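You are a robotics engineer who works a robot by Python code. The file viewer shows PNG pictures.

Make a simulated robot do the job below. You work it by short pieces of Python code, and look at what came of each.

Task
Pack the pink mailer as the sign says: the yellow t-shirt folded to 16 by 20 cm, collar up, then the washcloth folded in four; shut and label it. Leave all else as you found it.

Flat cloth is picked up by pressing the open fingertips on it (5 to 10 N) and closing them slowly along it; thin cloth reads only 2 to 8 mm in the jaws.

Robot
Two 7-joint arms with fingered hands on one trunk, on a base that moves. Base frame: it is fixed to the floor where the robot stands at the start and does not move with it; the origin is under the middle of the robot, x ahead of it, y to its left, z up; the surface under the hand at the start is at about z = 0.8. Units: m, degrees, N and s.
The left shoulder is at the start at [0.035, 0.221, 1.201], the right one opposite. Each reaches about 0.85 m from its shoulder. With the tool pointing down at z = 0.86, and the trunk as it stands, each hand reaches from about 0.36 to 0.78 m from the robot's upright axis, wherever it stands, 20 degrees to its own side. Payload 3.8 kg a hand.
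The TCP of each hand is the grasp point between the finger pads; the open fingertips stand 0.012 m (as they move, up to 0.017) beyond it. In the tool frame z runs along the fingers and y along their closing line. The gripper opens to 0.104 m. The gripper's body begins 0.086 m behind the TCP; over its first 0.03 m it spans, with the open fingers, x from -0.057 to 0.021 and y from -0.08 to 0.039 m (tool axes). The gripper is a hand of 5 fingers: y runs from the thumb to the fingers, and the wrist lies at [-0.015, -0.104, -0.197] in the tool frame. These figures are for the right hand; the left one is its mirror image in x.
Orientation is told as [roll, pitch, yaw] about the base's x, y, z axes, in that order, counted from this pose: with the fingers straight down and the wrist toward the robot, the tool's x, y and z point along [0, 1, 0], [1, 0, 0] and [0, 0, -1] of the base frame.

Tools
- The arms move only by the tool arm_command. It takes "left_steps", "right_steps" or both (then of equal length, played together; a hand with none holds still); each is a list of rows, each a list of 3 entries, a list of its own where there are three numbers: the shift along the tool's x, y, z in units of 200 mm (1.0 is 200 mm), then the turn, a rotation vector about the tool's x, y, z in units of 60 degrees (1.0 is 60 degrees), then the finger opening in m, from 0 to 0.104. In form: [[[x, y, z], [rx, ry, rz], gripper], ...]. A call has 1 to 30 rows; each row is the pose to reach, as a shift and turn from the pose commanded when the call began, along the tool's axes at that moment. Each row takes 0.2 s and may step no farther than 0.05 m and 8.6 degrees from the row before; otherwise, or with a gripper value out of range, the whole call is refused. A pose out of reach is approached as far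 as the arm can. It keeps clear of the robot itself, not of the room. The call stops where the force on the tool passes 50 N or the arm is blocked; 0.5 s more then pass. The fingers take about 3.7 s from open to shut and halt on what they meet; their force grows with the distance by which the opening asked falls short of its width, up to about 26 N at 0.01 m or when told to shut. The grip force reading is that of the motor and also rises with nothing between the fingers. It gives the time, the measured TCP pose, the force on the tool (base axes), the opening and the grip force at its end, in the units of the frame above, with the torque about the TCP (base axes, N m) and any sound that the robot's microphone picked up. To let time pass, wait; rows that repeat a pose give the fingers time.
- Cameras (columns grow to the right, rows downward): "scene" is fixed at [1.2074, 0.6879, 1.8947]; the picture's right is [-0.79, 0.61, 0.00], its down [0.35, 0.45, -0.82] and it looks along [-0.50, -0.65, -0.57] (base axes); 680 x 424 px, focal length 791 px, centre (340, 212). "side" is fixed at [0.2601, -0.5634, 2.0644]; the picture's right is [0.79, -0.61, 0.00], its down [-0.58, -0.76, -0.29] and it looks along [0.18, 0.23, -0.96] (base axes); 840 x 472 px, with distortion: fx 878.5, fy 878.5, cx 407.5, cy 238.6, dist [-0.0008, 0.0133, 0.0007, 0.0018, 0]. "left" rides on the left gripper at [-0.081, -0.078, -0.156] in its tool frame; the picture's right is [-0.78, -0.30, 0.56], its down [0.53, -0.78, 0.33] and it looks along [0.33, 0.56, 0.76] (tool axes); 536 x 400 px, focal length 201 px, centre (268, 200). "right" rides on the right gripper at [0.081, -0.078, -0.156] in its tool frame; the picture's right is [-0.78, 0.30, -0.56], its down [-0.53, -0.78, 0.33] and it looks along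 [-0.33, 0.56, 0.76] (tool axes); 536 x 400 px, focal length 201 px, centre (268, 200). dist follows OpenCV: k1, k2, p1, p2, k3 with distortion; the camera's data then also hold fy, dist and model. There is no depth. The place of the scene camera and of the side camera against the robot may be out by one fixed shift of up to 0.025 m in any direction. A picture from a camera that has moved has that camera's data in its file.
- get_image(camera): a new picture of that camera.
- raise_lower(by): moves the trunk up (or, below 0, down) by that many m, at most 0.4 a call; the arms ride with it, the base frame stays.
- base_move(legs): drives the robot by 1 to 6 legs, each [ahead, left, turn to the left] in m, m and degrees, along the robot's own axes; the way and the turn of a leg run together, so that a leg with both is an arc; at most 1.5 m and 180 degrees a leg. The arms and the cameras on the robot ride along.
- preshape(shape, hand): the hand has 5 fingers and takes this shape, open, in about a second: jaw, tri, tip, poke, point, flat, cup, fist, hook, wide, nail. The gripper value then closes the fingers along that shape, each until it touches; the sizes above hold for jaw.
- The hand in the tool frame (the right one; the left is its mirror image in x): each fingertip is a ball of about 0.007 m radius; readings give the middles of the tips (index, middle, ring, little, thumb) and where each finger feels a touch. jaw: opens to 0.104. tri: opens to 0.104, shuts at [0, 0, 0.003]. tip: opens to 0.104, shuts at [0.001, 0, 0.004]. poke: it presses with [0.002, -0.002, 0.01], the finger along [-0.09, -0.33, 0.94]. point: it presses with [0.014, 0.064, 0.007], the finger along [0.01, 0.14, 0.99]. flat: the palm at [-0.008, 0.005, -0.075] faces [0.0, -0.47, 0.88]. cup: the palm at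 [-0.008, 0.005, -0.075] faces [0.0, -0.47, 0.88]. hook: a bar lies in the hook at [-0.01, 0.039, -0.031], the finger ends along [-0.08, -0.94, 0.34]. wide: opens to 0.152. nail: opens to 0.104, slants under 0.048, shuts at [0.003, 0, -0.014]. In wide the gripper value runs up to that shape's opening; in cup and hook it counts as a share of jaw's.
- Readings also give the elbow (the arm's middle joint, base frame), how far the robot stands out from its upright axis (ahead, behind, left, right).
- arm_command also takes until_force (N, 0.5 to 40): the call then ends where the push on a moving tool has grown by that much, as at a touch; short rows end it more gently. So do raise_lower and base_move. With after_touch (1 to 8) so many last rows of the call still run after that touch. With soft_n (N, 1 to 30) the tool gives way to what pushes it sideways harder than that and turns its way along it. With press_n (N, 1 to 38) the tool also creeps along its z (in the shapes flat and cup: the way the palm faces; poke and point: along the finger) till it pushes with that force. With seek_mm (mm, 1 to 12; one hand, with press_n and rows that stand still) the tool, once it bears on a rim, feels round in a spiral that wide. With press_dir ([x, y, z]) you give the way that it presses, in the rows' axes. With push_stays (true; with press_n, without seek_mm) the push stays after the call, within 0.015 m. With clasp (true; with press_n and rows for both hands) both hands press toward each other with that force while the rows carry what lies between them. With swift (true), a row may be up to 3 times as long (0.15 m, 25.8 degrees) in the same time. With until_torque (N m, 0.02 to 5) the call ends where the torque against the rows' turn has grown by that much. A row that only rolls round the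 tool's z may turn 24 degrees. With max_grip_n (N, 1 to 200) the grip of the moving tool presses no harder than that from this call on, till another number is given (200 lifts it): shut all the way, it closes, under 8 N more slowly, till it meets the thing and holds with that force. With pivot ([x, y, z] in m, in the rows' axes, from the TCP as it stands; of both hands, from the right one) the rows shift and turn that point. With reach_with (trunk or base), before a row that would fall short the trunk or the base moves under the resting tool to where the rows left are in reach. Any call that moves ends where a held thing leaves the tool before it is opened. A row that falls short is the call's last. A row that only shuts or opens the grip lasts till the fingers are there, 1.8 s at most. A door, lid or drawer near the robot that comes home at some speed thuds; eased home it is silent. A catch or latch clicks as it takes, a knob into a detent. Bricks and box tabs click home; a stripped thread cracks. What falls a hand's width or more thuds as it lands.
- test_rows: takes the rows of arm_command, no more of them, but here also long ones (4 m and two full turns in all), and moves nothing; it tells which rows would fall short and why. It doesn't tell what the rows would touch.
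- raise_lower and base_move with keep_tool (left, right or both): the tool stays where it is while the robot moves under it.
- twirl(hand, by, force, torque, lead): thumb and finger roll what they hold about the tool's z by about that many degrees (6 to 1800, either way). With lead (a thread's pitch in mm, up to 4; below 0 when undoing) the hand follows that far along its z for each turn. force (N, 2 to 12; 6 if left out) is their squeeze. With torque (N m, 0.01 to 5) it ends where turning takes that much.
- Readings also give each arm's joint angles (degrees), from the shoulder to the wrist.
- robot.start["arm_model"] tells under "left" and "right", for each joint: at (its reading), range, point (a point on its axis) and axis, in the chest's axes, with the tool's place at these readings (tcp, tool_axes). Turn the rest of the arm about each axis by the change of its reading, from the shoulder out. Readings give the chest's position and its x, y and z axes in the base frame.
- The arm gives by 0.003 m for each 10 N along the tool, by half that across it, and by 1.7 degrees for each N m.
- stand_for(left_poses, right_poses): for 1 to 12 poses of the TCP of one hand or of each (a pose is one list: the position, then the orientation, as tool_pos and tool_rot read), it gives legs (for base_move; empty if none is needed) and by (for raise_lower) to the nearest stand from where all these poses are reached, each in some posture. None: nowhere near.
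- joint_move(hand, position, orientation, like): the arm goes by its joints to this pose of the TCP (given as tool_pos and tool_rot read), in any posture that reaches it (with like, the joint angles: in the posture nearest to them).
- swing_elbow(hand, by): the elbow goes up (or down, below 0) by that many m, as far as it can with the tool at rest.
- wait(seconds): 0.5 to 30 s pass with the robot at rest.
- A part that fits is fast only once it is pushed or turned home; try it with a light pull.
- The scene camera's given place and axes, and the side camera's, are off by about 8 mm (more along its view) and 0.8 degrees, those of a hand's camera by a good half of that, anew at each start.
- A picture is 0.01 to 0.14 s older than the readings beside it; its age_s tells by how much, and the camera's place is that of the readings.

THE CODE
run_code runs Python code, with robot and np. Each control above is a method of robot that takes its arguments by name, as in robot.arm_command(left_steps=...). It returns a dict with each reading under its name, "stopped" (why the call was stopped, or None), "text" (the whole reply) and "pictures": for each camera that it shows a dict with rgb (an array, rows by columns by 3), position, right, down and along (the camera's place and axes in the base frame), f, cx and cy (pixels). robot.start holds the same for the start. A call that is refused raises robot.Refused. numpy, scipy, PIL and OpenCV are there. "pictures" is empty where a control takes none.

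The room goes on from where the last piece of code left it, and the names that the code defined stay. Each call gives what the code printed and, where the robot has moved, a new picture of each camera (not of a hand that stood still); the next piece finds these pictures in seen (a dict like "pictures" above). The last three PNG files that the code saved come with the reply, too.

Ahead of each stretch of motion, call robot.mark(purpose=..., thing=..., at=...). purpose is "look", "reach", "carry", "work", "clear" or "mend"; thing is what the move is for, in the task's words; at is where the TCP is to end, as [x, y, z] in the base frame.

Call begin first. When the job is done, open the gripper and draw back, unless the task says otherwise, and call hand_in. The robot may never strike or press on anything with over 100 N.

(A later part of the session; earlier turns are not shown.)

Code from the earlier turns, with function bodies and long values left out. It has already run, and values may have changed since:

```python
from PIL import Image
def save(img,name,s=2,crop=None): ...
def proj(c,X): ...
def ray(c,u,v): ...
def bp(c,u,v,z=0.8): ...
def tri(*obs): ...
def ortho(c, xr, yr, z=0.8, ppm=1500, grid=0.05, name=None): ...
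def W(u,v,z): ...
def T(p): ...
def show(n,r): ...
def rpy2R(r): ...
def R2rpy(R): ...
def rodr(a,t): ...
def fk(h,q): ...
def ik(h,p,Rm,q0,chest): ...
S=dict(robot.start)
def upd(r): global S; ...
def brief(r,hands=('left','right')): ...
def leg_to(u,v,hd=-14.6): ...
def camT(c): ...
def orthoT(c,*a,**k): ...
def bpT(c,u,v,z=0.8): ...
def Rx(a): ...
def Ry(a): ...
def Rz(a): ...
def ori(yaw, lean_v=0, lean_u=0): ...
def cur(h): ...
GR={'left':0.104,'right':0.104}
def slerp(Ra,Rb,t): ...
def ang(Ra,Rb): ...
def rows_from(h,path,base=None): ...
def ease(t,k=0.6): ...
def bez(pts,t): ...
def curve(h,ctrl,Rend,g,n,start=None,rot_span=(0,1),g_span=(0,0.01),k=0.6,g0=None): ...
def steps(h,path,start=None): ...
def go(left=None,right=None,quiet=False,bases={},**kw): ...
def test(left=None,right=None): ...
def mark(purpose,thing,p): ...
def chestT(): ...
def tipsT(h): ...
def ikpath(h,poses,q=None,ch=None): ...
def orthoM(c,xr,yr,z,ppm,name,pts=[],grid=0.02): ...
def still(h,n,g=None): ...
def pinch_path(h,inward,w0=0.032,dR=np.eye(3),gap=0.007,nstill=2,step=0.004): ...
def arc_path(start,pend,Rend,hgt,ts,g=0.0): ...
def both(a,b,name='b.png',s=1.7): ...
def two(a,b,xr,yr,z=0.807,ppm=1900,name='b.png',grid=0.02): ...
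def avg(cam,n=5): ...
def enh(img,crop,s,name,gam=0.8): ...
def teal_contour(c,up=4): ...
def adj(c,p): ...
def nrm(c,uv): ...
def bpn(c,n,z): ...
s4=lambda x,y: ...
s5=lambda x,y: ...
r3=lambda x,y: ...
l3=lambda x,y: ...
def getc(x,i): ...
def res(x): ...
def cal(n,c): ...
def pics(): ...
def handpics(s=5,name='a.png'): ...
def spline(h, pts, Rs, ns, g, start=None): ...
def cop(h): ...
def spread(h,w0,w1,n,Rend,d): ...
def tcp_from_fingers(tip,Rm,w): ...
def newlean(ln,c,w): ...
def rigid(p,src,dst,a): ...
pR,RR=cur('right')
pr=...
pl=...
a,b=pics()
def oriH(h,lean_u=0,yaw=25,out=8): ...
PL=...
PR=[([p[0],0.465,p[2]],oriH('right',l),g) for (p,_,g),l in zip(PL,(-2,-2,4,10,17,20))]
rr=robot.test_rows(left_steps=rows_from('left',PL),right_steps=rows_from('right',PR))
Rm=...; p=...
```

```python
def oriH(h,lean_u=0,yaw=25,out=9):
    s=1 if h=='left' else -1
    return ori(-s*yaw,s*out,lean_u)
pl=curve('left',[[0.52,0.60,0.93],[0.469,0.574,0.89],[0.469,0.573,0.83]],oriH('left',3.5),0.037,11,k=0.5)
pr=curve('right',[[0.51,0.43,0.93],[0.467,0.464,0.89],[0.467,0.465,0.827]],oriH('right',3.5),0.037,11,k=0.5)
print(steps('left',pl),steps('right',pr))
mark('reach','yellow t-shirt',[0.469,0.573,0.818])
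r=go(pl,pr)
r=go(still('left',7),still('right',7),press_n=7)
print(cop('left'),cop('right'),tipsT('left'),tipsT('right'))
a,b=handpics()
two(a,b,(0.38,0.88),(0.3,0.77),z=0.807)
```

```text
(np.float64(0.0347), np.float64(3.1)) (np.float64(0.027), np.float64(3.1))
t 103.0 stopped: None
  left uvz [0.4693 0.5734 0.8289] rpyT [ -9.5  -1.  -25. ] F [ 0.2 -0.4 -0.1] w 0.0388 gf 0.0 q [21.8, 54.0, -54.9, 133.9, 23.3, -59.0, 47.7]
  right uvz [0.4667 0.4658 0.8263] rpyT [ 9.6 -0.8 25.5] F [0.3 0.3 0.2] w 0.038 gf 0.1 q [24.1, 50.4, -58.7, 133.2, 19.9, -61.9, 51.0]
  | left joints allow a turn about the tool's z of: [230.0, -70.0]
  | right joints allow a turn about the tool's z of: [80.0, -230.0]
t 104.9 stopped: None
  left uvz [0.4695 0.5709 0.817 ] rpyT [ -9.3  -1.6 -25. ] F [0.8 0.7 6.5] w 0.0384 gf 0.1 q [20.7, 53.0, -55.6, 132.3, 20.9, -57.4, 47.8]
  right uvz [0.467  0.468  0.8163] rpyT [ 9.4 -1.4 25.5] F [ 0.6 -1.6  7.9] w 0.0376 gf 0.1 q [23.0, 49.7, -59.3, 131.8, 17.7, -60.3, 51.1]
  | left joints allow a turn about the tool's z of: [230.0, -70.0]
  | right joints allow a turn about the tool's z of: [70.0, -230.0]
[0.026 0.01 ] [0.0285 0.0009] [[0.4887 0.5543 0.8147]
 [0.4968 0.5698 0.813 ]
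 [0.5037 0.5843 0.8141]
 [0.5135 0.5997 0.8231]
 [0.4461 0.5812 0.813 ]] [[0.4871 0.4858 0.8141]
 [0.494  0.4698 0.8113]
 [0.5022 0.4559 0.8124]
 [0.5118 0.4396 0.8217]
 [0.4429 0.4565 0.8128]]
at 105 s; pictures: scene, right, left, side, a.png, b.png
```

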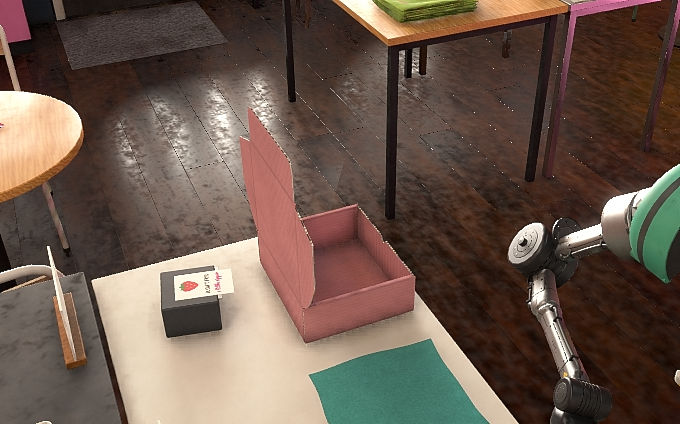

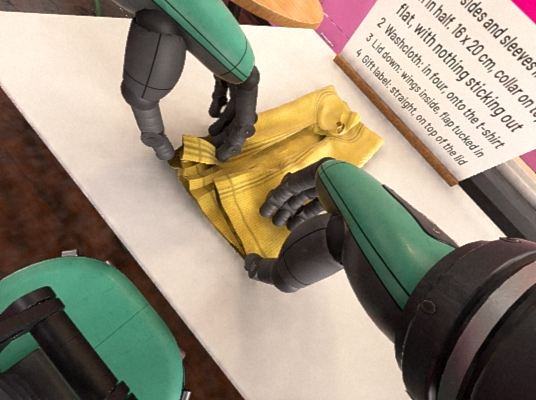

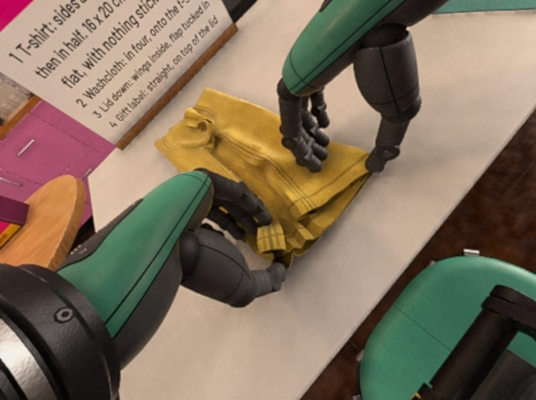

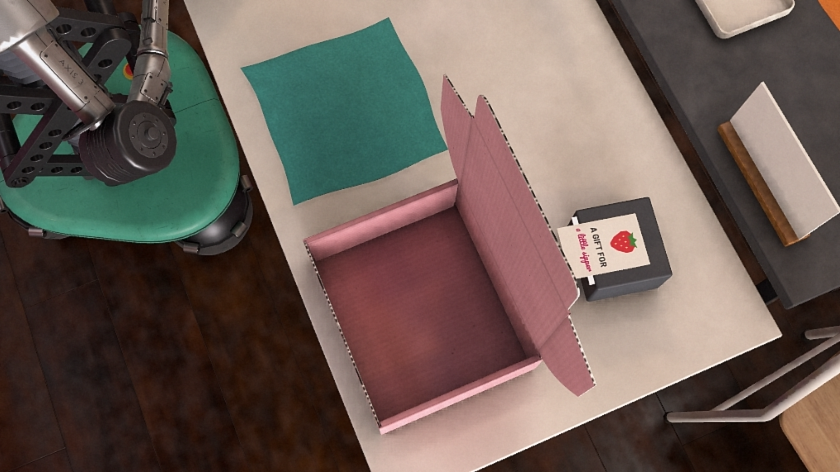

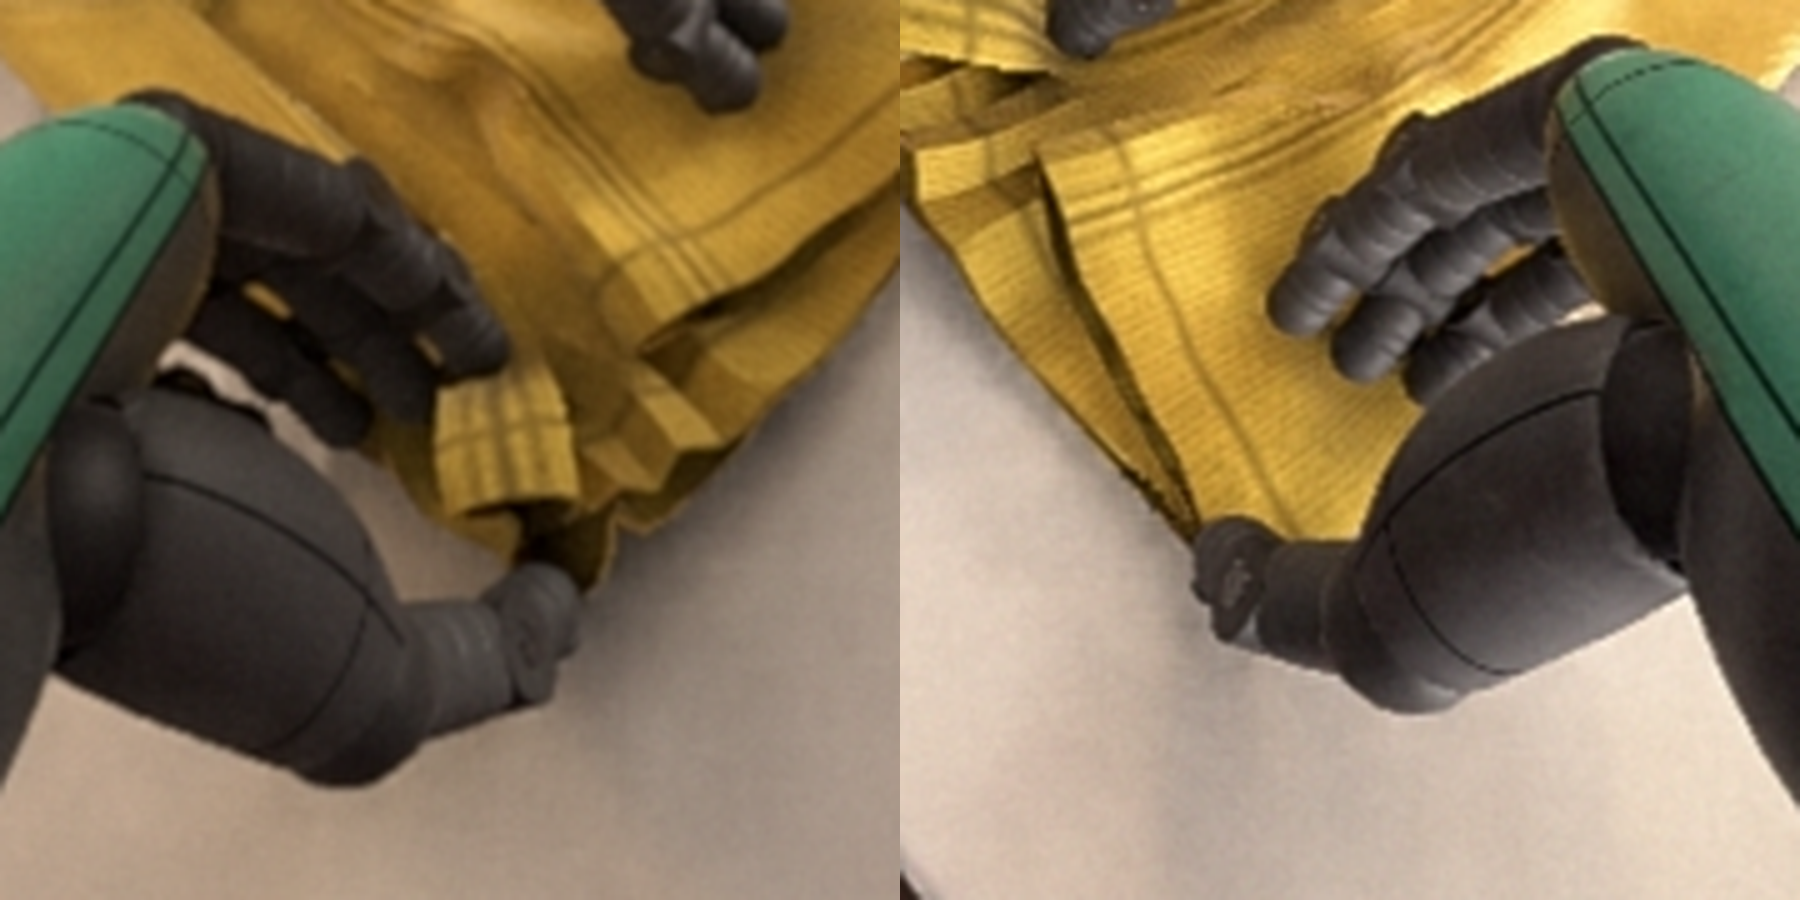

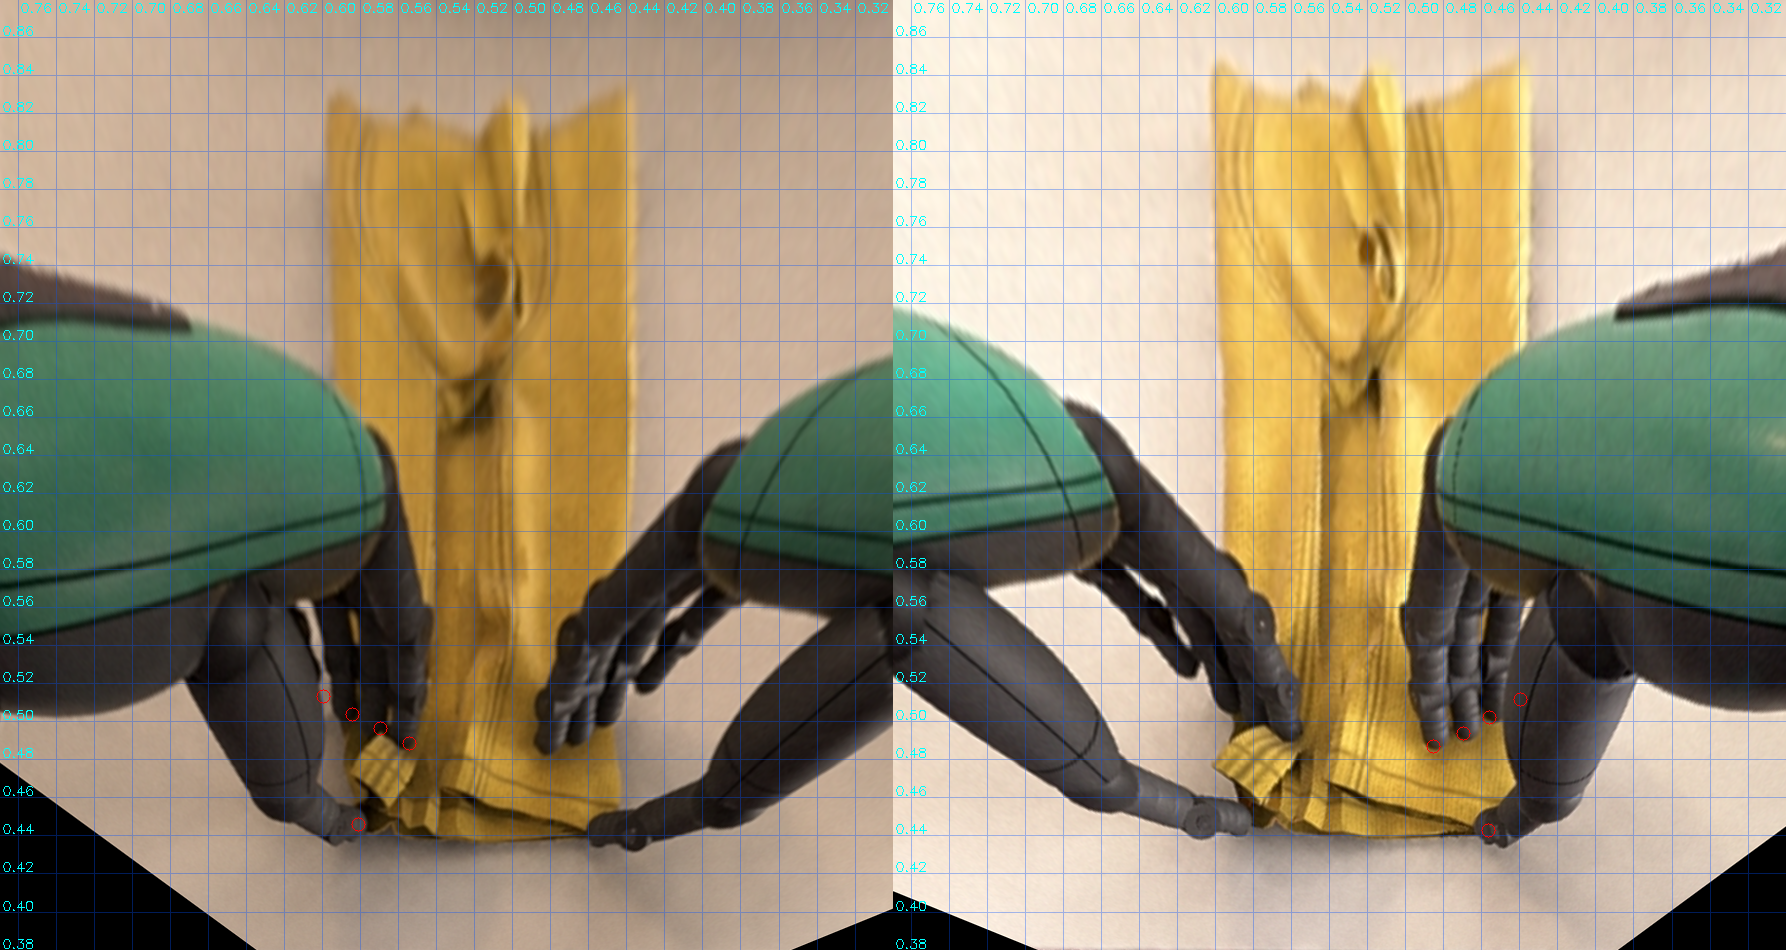

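```python
import inspect
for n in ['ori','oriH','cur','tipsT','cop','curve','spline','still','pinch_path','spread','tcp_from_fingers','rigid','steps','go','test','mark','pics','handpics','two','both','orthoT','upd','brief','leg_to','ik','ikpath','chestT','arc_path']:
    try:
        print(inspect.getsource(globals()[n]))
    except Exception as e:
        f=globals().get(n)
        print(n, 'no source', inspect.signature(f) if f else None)
print(brief(S) if 'brief' in globals() else '')
print(S.keys())
```

```text
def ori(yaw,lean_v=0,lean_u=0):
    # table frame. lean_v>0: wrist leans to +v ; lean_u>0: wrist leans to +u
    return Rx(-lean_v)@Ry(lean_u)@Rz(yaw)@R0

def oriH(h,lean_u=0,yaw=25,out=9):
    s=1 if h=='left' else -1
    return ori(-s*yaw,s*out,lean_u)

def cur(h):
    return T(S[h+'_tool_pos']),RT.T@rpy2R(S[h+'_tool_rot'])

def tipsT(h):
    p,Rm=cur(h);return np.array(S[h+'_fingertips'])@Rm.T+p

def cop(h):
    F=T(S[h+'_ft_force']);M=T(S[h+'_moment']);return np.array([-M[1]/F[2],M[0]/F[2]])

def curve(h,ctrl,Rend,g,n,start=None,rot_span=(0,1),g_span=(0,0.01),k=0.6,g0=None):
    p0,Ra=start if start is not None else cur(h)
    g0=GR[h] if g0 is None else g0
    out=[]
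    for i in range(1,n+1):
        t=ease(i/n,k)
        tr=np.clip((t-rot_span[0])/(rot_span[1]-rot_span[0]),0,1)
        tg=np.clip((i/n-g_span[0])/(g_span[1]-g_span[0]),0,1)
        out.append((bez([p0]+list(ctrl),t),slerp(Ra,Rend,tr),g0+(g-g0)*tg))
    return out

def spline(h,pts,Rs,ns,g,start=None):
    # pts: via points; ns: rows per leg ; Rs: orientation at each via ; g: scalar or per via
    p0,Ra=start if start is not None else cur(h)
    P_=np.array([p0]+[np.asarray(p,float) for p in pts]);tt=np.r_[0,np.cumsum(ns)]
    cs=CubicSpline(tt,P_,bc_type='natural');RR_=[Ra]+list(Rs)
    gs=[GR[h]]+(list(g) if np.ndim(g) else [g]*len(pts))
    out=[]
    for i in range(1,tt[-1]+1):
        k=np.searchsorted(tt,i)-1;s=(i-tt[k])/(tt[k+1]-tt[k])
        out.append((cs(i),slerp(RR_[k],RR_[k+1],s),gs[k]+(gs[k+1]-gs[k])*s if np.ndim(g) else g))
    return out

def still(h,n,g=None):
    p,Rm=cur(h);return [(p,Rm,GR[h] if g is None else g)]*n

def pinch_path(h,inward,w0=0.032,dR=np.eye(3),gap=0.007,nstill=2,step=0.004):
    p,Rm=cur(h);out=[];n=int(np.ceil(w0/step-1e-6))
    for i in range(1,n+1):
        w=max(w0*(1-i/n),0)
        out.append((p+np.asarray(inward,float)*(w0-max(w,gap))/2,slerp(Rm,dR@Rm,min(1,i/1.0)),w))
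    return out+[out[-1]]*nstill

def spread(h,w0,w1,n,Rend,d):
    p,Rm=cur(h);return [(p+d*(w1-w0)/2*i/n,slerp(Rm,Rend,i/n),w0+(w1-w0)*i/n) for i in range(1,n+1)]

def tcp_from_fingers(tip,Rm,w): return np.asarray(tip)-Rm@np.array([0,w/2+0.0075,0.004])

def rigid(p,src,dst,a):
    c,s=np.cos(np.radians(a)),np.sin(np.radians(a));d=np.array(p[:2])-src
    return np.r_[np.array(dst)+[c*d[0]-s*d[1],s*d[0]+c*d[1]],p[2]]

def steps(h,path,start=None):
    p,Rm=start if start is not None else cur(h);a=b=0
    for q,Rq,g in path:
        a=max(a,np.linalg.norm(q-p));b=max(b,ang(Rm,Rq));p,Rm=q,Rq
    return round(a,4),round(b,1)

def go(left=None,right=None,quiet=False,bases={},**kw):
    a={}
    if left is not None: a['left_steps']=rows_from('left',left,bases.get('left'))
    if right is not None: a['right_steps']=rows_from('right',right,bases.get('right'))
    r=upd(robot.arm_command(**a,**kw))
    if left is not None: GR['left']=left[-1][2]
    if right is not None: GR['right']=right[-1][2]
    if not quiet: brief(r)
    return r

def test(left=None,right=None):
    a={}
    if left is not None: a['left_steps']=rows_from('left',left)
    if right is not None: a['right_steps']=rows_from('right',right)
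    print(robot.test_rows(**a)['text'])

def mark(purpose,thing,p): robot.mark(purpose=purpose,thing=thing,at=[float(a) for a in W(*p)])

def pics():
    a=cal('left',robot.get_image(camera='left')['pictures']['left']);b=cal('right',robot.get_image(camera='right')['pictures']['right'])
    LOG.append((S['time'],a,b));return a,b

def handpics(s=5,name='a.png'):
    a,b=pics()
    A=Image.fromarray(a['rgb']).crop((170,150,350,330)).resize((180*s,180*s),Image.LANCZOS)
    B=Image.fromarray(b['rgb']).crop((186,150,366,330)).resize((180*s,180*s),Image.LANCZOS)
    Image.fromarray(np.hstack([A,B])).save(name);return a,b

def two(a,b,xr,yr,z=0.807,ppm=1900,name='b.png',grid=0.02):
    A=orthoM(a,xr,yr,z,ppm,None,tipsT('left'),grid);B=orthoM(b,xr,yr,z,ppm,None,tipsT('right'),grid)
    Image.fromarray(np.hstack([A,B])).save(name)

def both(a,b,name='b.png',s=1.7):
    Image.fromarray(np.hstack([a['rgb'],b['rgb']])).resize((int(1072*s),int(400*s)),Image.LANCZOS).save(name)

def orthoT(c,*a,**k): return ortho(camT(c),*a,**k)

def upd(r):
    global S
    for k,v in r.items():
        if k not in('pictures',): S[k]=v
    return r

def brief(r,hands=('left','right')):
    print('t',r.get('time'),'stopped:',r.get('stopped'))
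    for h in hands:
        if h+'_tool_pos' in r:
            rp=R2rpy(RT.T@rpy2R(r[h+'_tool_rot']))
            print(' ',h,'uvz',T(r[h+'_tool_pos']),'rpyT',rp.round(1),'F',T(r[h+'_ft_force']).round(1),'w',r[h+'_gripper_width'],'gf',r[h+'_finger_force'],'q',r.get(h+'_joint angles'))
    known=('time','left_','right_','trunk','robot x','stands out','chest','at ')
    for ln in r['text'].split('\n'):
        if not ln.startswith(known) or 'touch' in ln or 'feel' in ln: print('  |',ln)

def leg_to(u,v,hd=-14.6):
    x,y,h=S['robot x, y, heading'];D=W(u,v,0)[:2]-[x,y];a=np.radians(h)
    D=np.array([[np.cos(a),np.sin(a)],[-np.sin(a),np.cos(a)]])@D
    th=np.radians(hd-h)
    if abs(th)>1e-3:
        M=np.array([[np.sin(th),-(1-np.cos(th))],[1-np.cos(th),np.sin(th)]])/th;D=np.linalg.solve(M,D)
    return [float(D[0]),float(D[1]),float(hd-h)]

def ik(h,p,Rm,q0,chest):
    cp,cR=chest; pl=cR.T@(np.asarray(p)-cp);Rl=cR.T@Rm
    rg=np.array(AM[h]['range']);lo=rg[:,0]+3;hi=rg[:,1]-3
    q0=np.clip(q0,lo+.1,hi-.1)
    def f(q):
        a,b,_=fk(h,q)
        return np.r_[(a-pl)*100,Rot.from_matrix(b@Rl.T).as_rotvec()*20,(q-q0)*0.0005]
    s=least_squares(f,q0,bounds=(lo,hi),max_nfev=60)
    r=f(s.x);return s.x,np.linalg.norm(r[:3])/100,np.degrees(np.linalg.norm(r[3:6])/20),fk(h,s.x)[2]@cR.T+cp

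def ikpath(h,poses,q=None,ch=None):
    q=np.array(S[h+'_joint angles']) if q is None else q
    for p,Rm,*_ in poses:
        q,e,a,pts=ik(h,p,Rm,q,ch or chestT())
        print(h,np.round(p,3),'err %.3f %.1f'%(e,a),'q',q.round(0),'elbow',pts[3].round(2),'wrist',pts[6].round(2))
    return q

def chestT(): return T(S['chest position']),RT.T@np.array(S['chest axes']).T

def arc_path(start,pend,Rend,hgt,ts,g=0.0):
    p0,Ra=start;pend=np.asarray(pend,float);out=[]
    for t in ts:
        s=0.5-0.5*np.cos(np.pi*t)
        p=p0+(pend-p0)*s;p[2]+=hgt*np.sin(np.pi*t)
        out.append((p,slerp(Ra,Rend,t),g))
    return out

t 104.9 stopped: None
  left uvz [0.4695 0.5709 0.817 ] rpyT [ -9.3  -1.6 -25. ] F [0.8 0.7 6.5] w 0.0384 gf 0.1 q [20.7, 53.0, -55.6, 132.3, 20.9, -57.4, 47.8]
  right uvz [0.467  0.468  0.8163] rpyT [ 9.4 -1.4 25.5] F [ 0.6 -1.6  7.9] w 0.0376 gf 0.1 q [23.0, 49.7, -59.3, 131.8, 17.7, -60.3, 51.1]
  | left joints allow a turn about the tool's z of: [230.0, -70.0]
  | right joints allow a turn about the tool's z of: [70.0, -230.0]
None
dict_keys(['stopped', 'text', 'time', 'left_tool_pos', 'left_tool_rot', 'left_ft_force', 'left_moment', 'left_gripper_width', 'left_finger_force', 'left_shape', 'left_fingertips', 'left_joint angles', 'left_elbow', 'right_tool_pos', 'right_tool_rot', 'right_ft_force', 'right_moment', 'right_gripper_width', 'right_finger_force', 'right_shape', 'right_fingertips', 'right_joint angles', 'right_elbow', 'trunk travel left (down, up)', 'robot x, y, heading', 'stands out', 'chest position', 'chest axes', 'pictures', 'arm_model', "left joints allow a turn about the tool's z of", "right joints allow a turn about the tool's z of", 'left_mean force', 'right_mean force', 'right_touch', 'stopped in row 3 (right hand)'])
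at 105 s; pictures: none, as the robot has not moved
```

```python
a,b=handpics()
two(a,b,(0.40,0.62),(0.40,0.62))
print(tipsT('left').round(4));print(tipsT('right').round(4));print(cop('left'),cop('right'),GR)
sd=robot.get_image(camera='side')['pictures']['side'];sc=robot.get_image(camera='scene')['pictures']['scene']
Image.fromarray(np.vstack([sd['rgb'],np.pad(sc['rgb'],((0,0),(0,160),(0,0)))])).resize((1680,1792),Image.LANCZOS).save('c.png')
```

```text
[[0.4887 0.5543 0.8147]
 [0.4968 0.5698 0.813 ]
 [0.5037 0.5843 0.8141]
 [0.5135 0.5997 0.8231]
 [0.4461 0.5812 0.813 ]]
[[0.4871 0.4858 0.8141]
 [0.494  0.4698 0.8113]
 [0.5022 0.4559 0.8124]
 [0.5118 0.4396 0.8217]
 [0.4429 0.4565 0.8128]]
[0.026 0.01 ] [0.0285 0.0009] {'left': np.float64(0.037), 'right': np.float64(0.037)}
at 105 s; pictures: a.png, b.png, c.png
```

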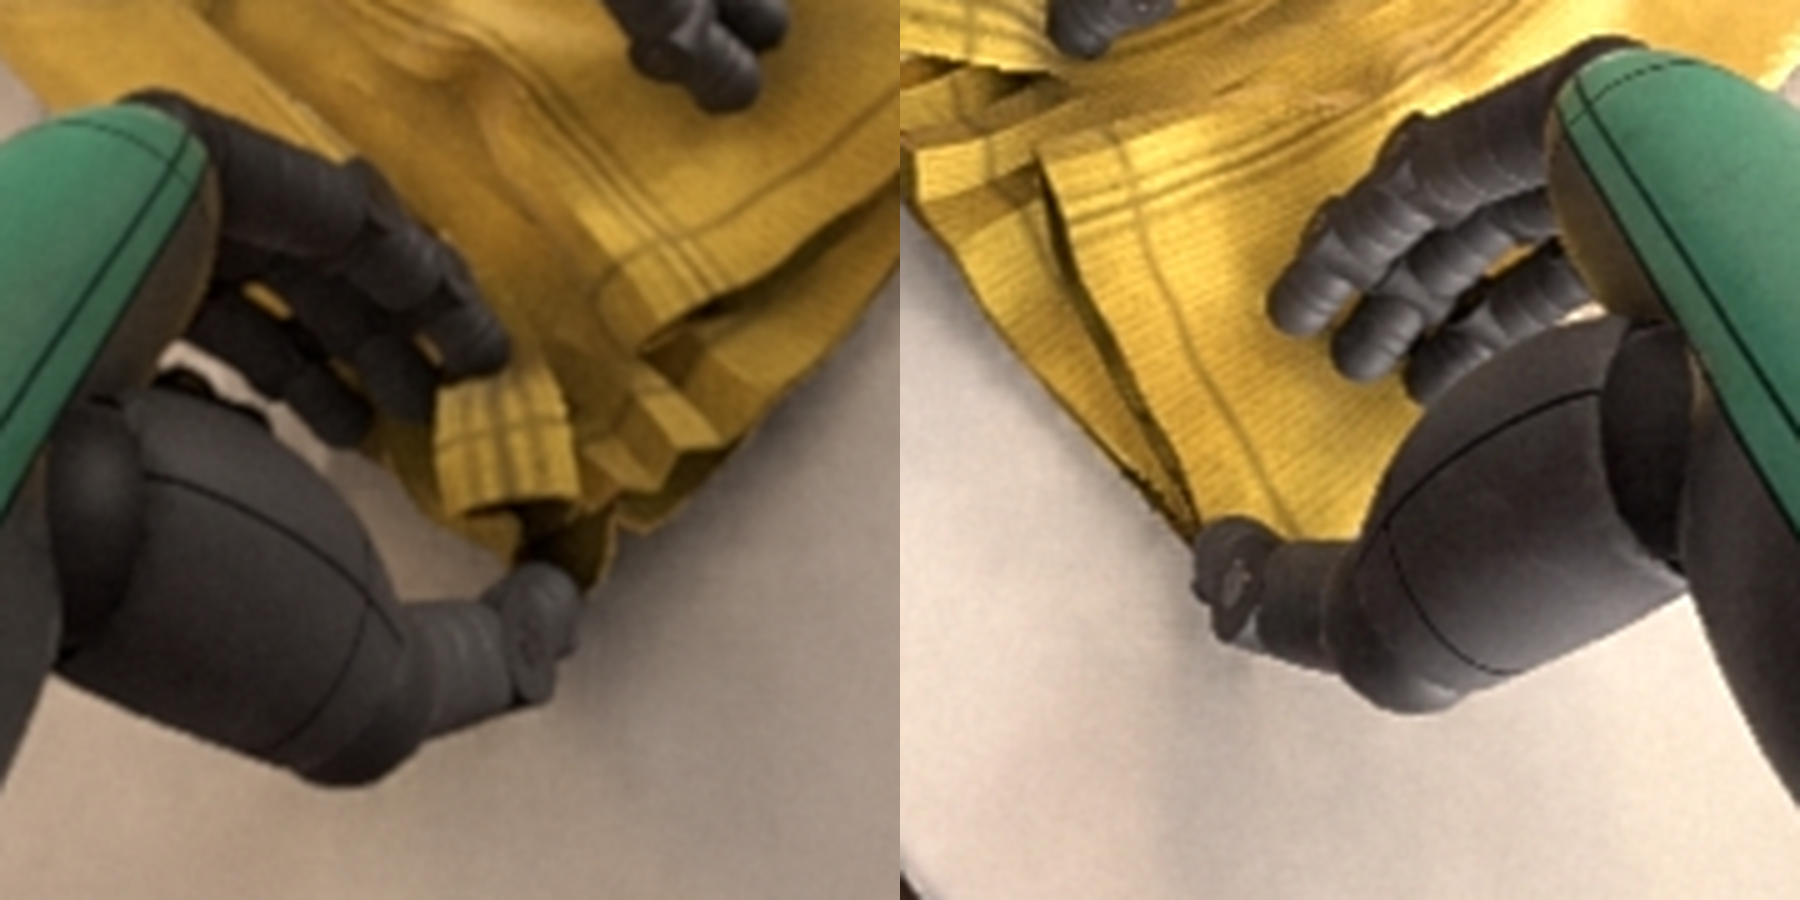

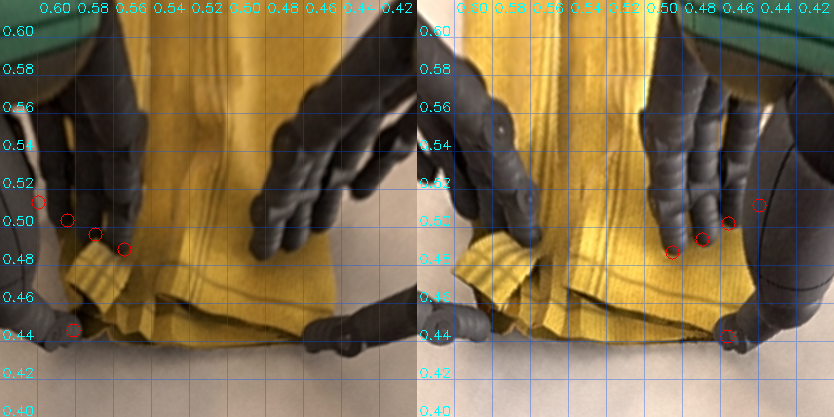

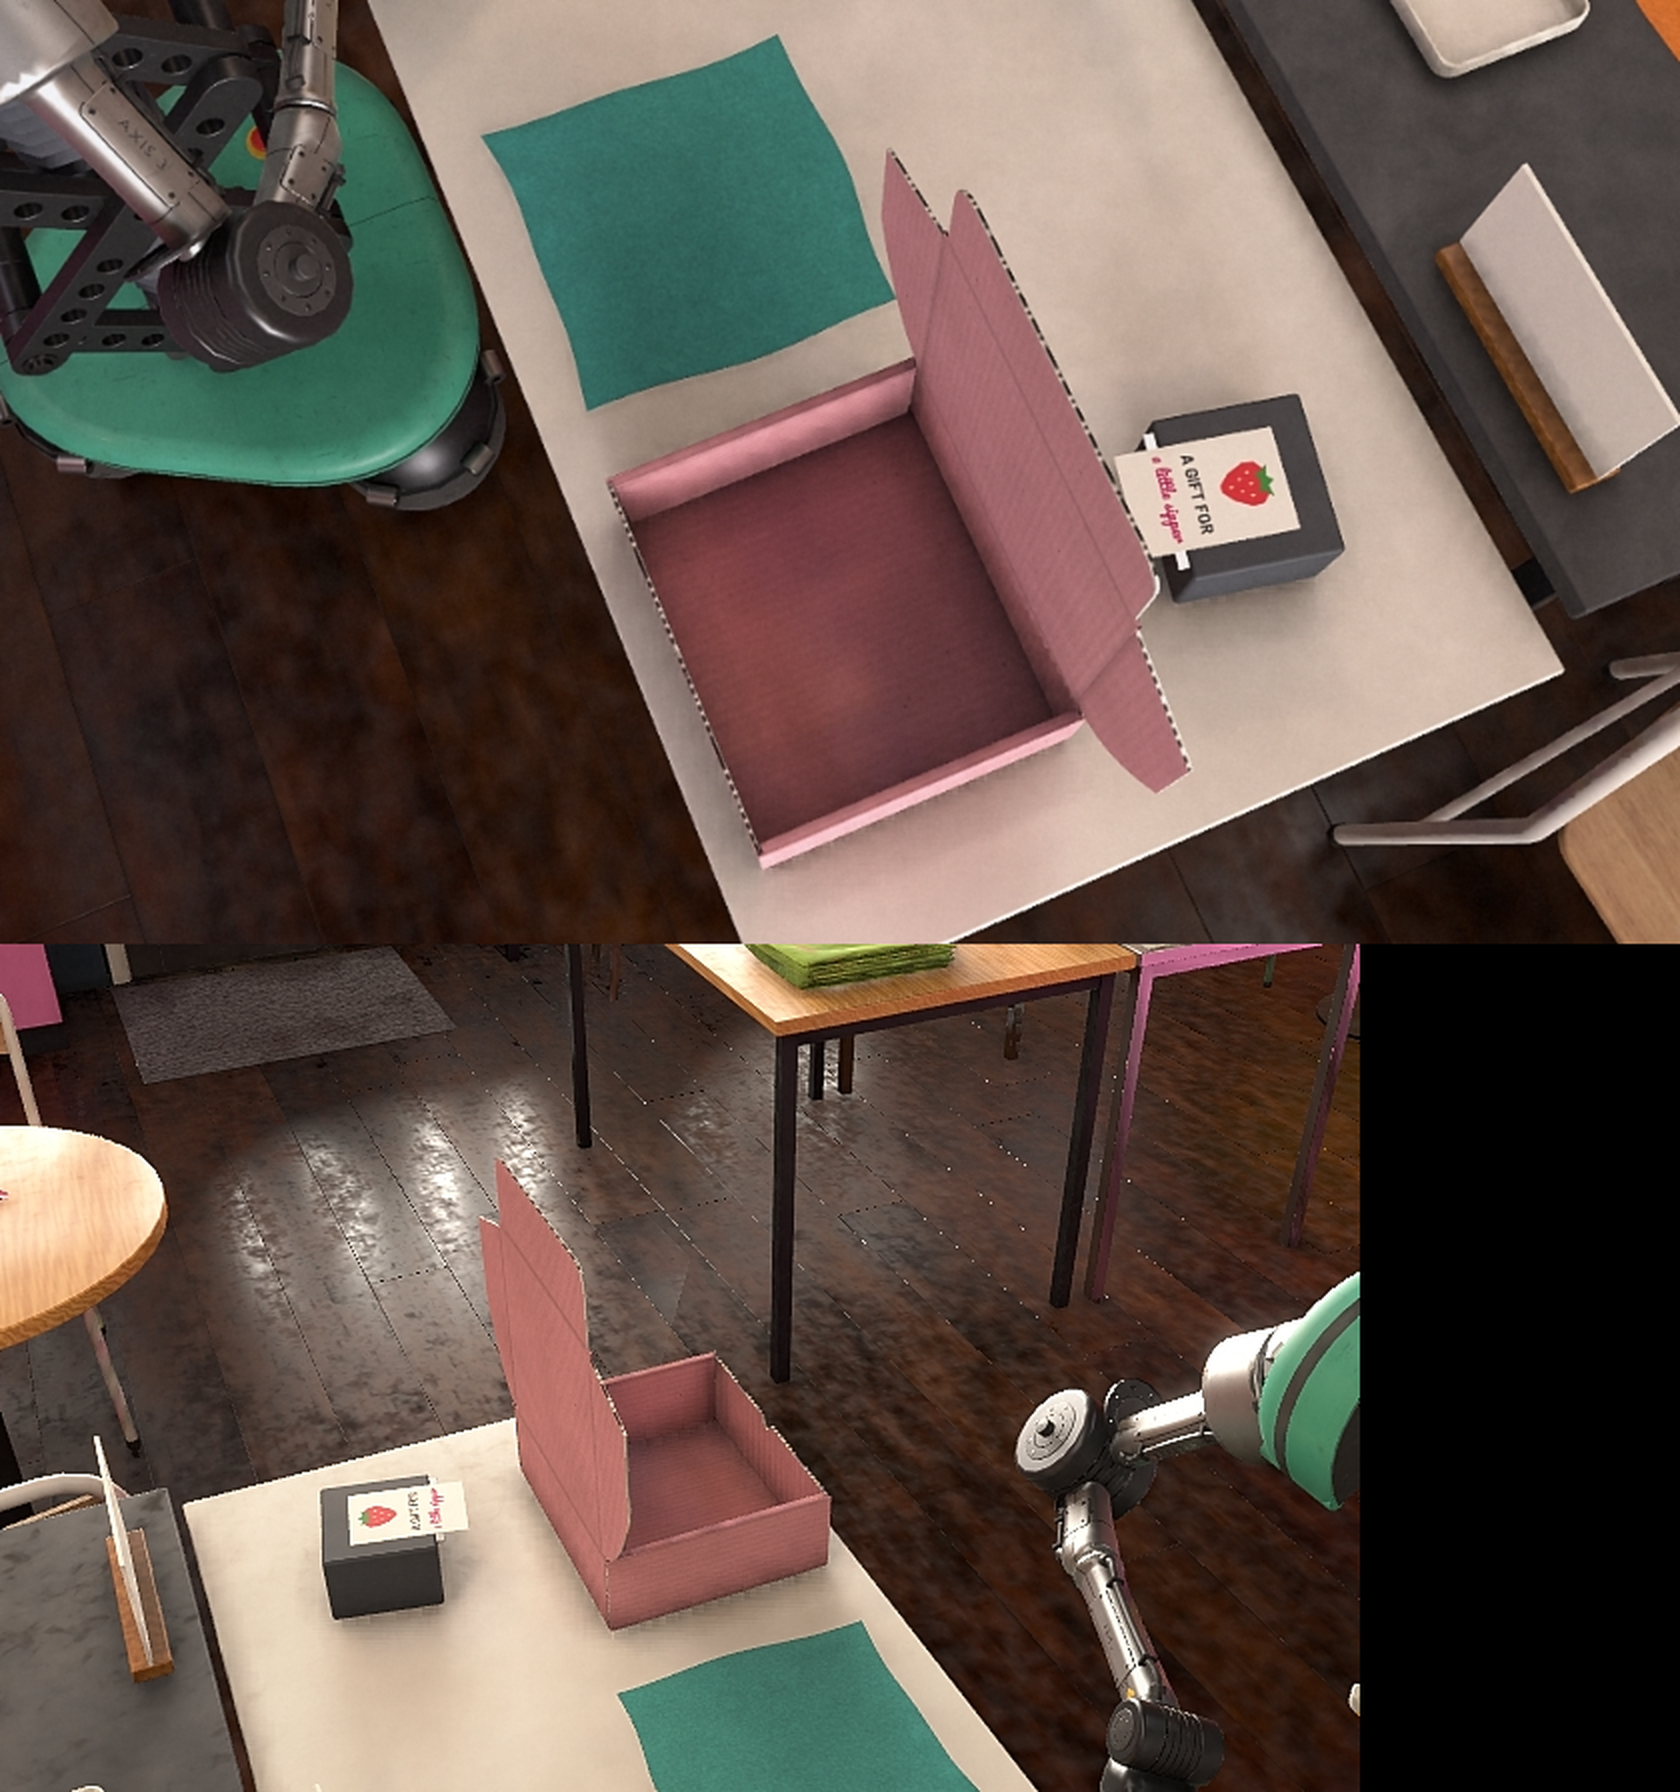

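```python
mark('work','yellow t-shirt hem',(0.484,0.571,0.816))
PL=pinch_path('left',[1.1,0,0],w0=0.037,dR=Ry(-3));PR=pinch_path('right',[1.1,0,0],w0=0.037,dR=Ry(-3))
r=go(PL[:2],PR[:2],press_n=7,max_grip_n=12)
print(cop('left'),cop('right'));print(tipsT('left').round(4));print(tipsT('right').round(4))
a,b=handpics()
```

```text
t 105.9 stopped: None
  left uvz [0.4727 0.5705 0.816 ] rpyT [ -8.2  -3.7 -25.1] F [ 0.8 -0.7  4.5] w 0.0258 gf 4.6 q [19.5, 53.0, -55.7, 132.5, 17.1, -56.2, 48.4]
  right uvz [0.4708 0.4675 0.8146] rpyT [ 8.  -3.6 25.6] F [0.6 0.7 3.4] w 0.0258 gf 4.3 q [22.0, 49.6, -59.6, 131.9, 13.7, -59.4, 51.6]
  | left joints allow a turn about the tool's z of: [230.0, -90.0]
  | right joints allow a turn about the tool's z of: [80.0, -240.0]
[0.0268 0.0116] [ 0.0208 -0.0098]
[[0.4856 0.5576 0.8144]
 [0.4936 0.5722 0.8139]
 [0.5004 0.5874 0.8133]
 [0.509  0.6031 0.8227]
 [0.4633 0.573  0.8148]]
[[0.4819 0.4801 0.8146]
 [0.4921 0.4658 0.8117]
 [0.4981 0.4508 0.8118]
 [0.5067 0.4359 0.8217]
 [0.4625 0.4644 0.814 ]]
at 106 s; pictures: scene, right, left, side, a.png
```

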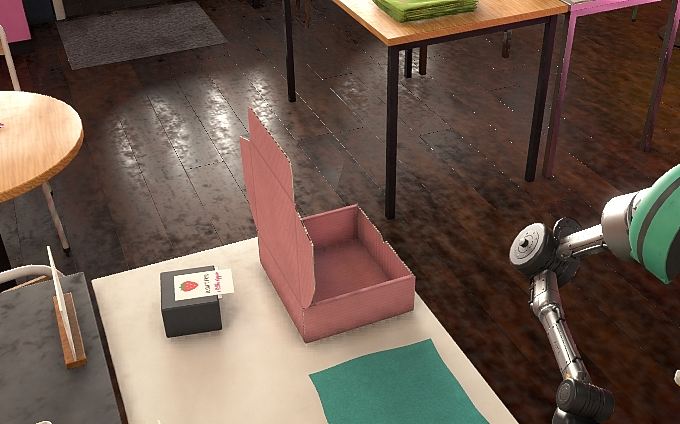

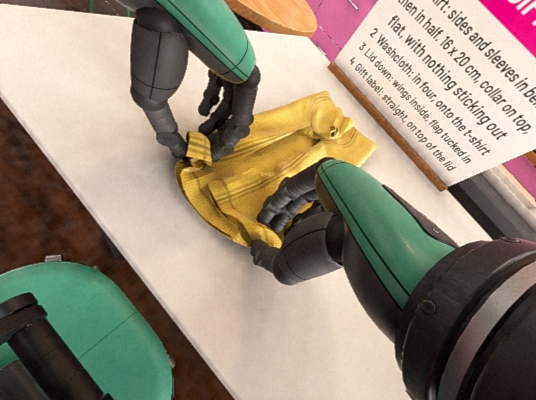

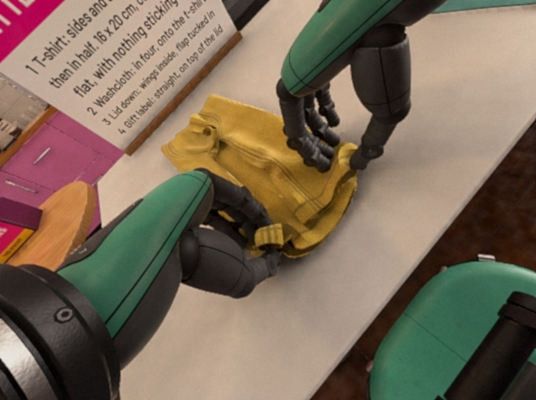

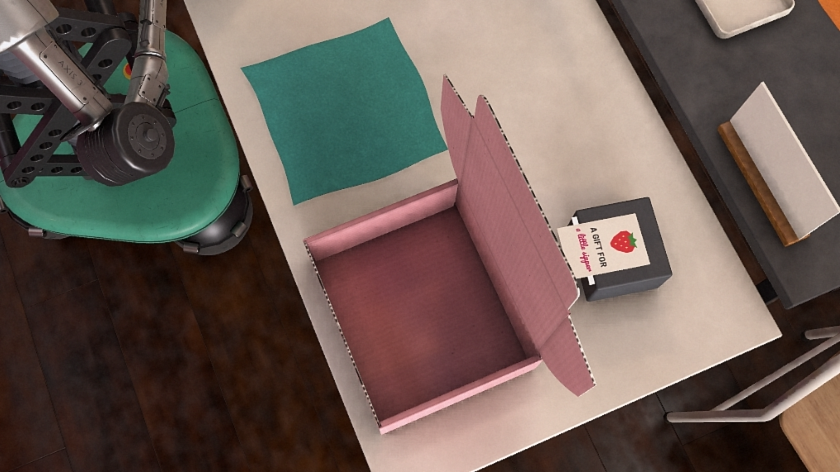

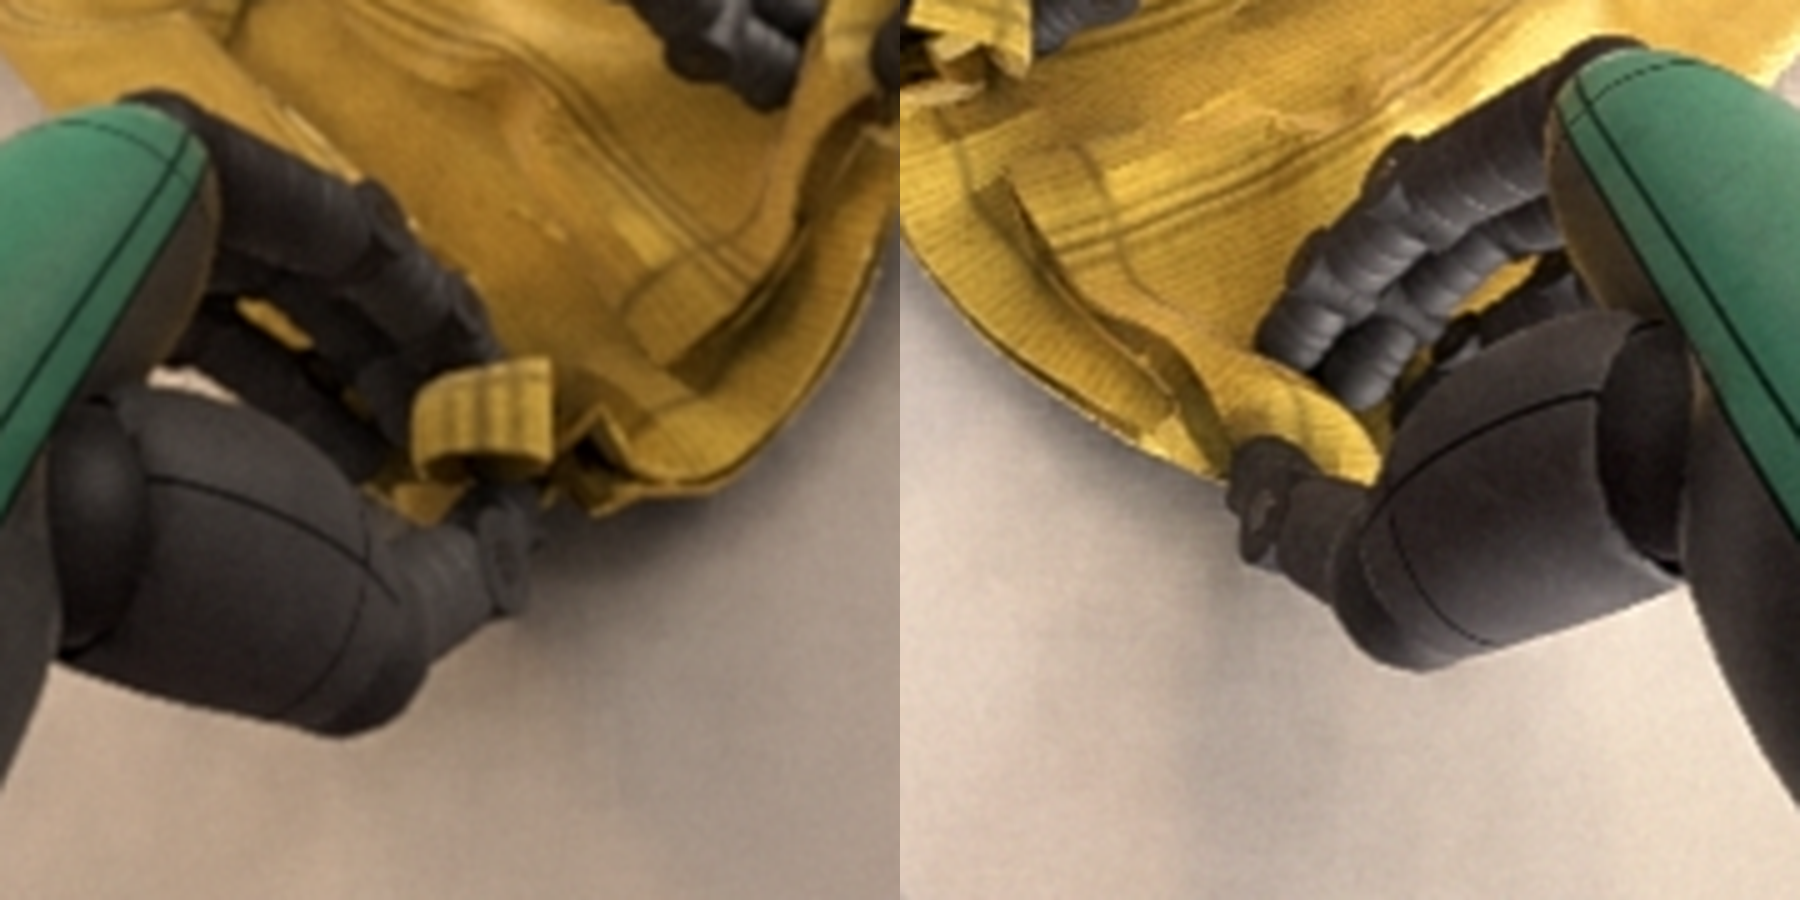

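```python
PL=pinch_path('left',[0.8,0,0],w0=0.026,dR=Ry(-1.5));PR=pinch_path('right',[0.8,0,0],w0=0.026,dR=Ry(-1.5))
r=go(PL,PR,press_n=7,max_grip_n=12)
print(cop('left'),cop('right'))
for h in('left','right'):
    t=tipsT(h);print(t.round(4),np.linalg.norm(t[0]-t[4]),np.linalg.norm(t[1]-t[4]))
a,b=handpics()
```

```text
t 109.1 stopped: None
  left uvz [0.4796 0.5694 0.8152] rpyT [ -7.6  -5.1 -25.3] F [-0.4 -0.6  7. ] w 0.0122 gf 12.3 q [19.4, 52.4, -55.7, 131.5, 15.6, -55.0, 48.2]
  right uvz [0.4773 0.4689 0.8137] rpyT [ 7.6 -5.2 25.8] F [-0.4  1.2  7.8] w 0.0141 gf 11.4 q [21.8, 49.3, -59.5, 130.9, 12.1, -57.9, 51.5]
  | left joints allow a turn about the tool's z of: [230.0, -90.0]
  | right joints allow a turn about the tool's z of: [90.0, -240.0]
[0.01  0.007] [ 0.0081 -0.0058]
[[0.4866 0.5588 0.8138]
 [0.4939 0.5736 0.8129]
 [0.4988 0.5895 0.8121]
 [0.508  0.6054 0.8218]
 [0.4725 0.5713 0.8139]] 0.018835073665903212 0.021556901447100422
[[0.4847 0.4801 0.8126]
 [0.4921 0.4645 0.8114]
 [0.4979 0.4488 0.8115]
 [0.5057 0.434  0.8211]
 [0.4724 0.467  0.8144]] 0.018120982313329474 0.020140754702840716
at 109 s; pictures: scene, right, left, side, a.png
```

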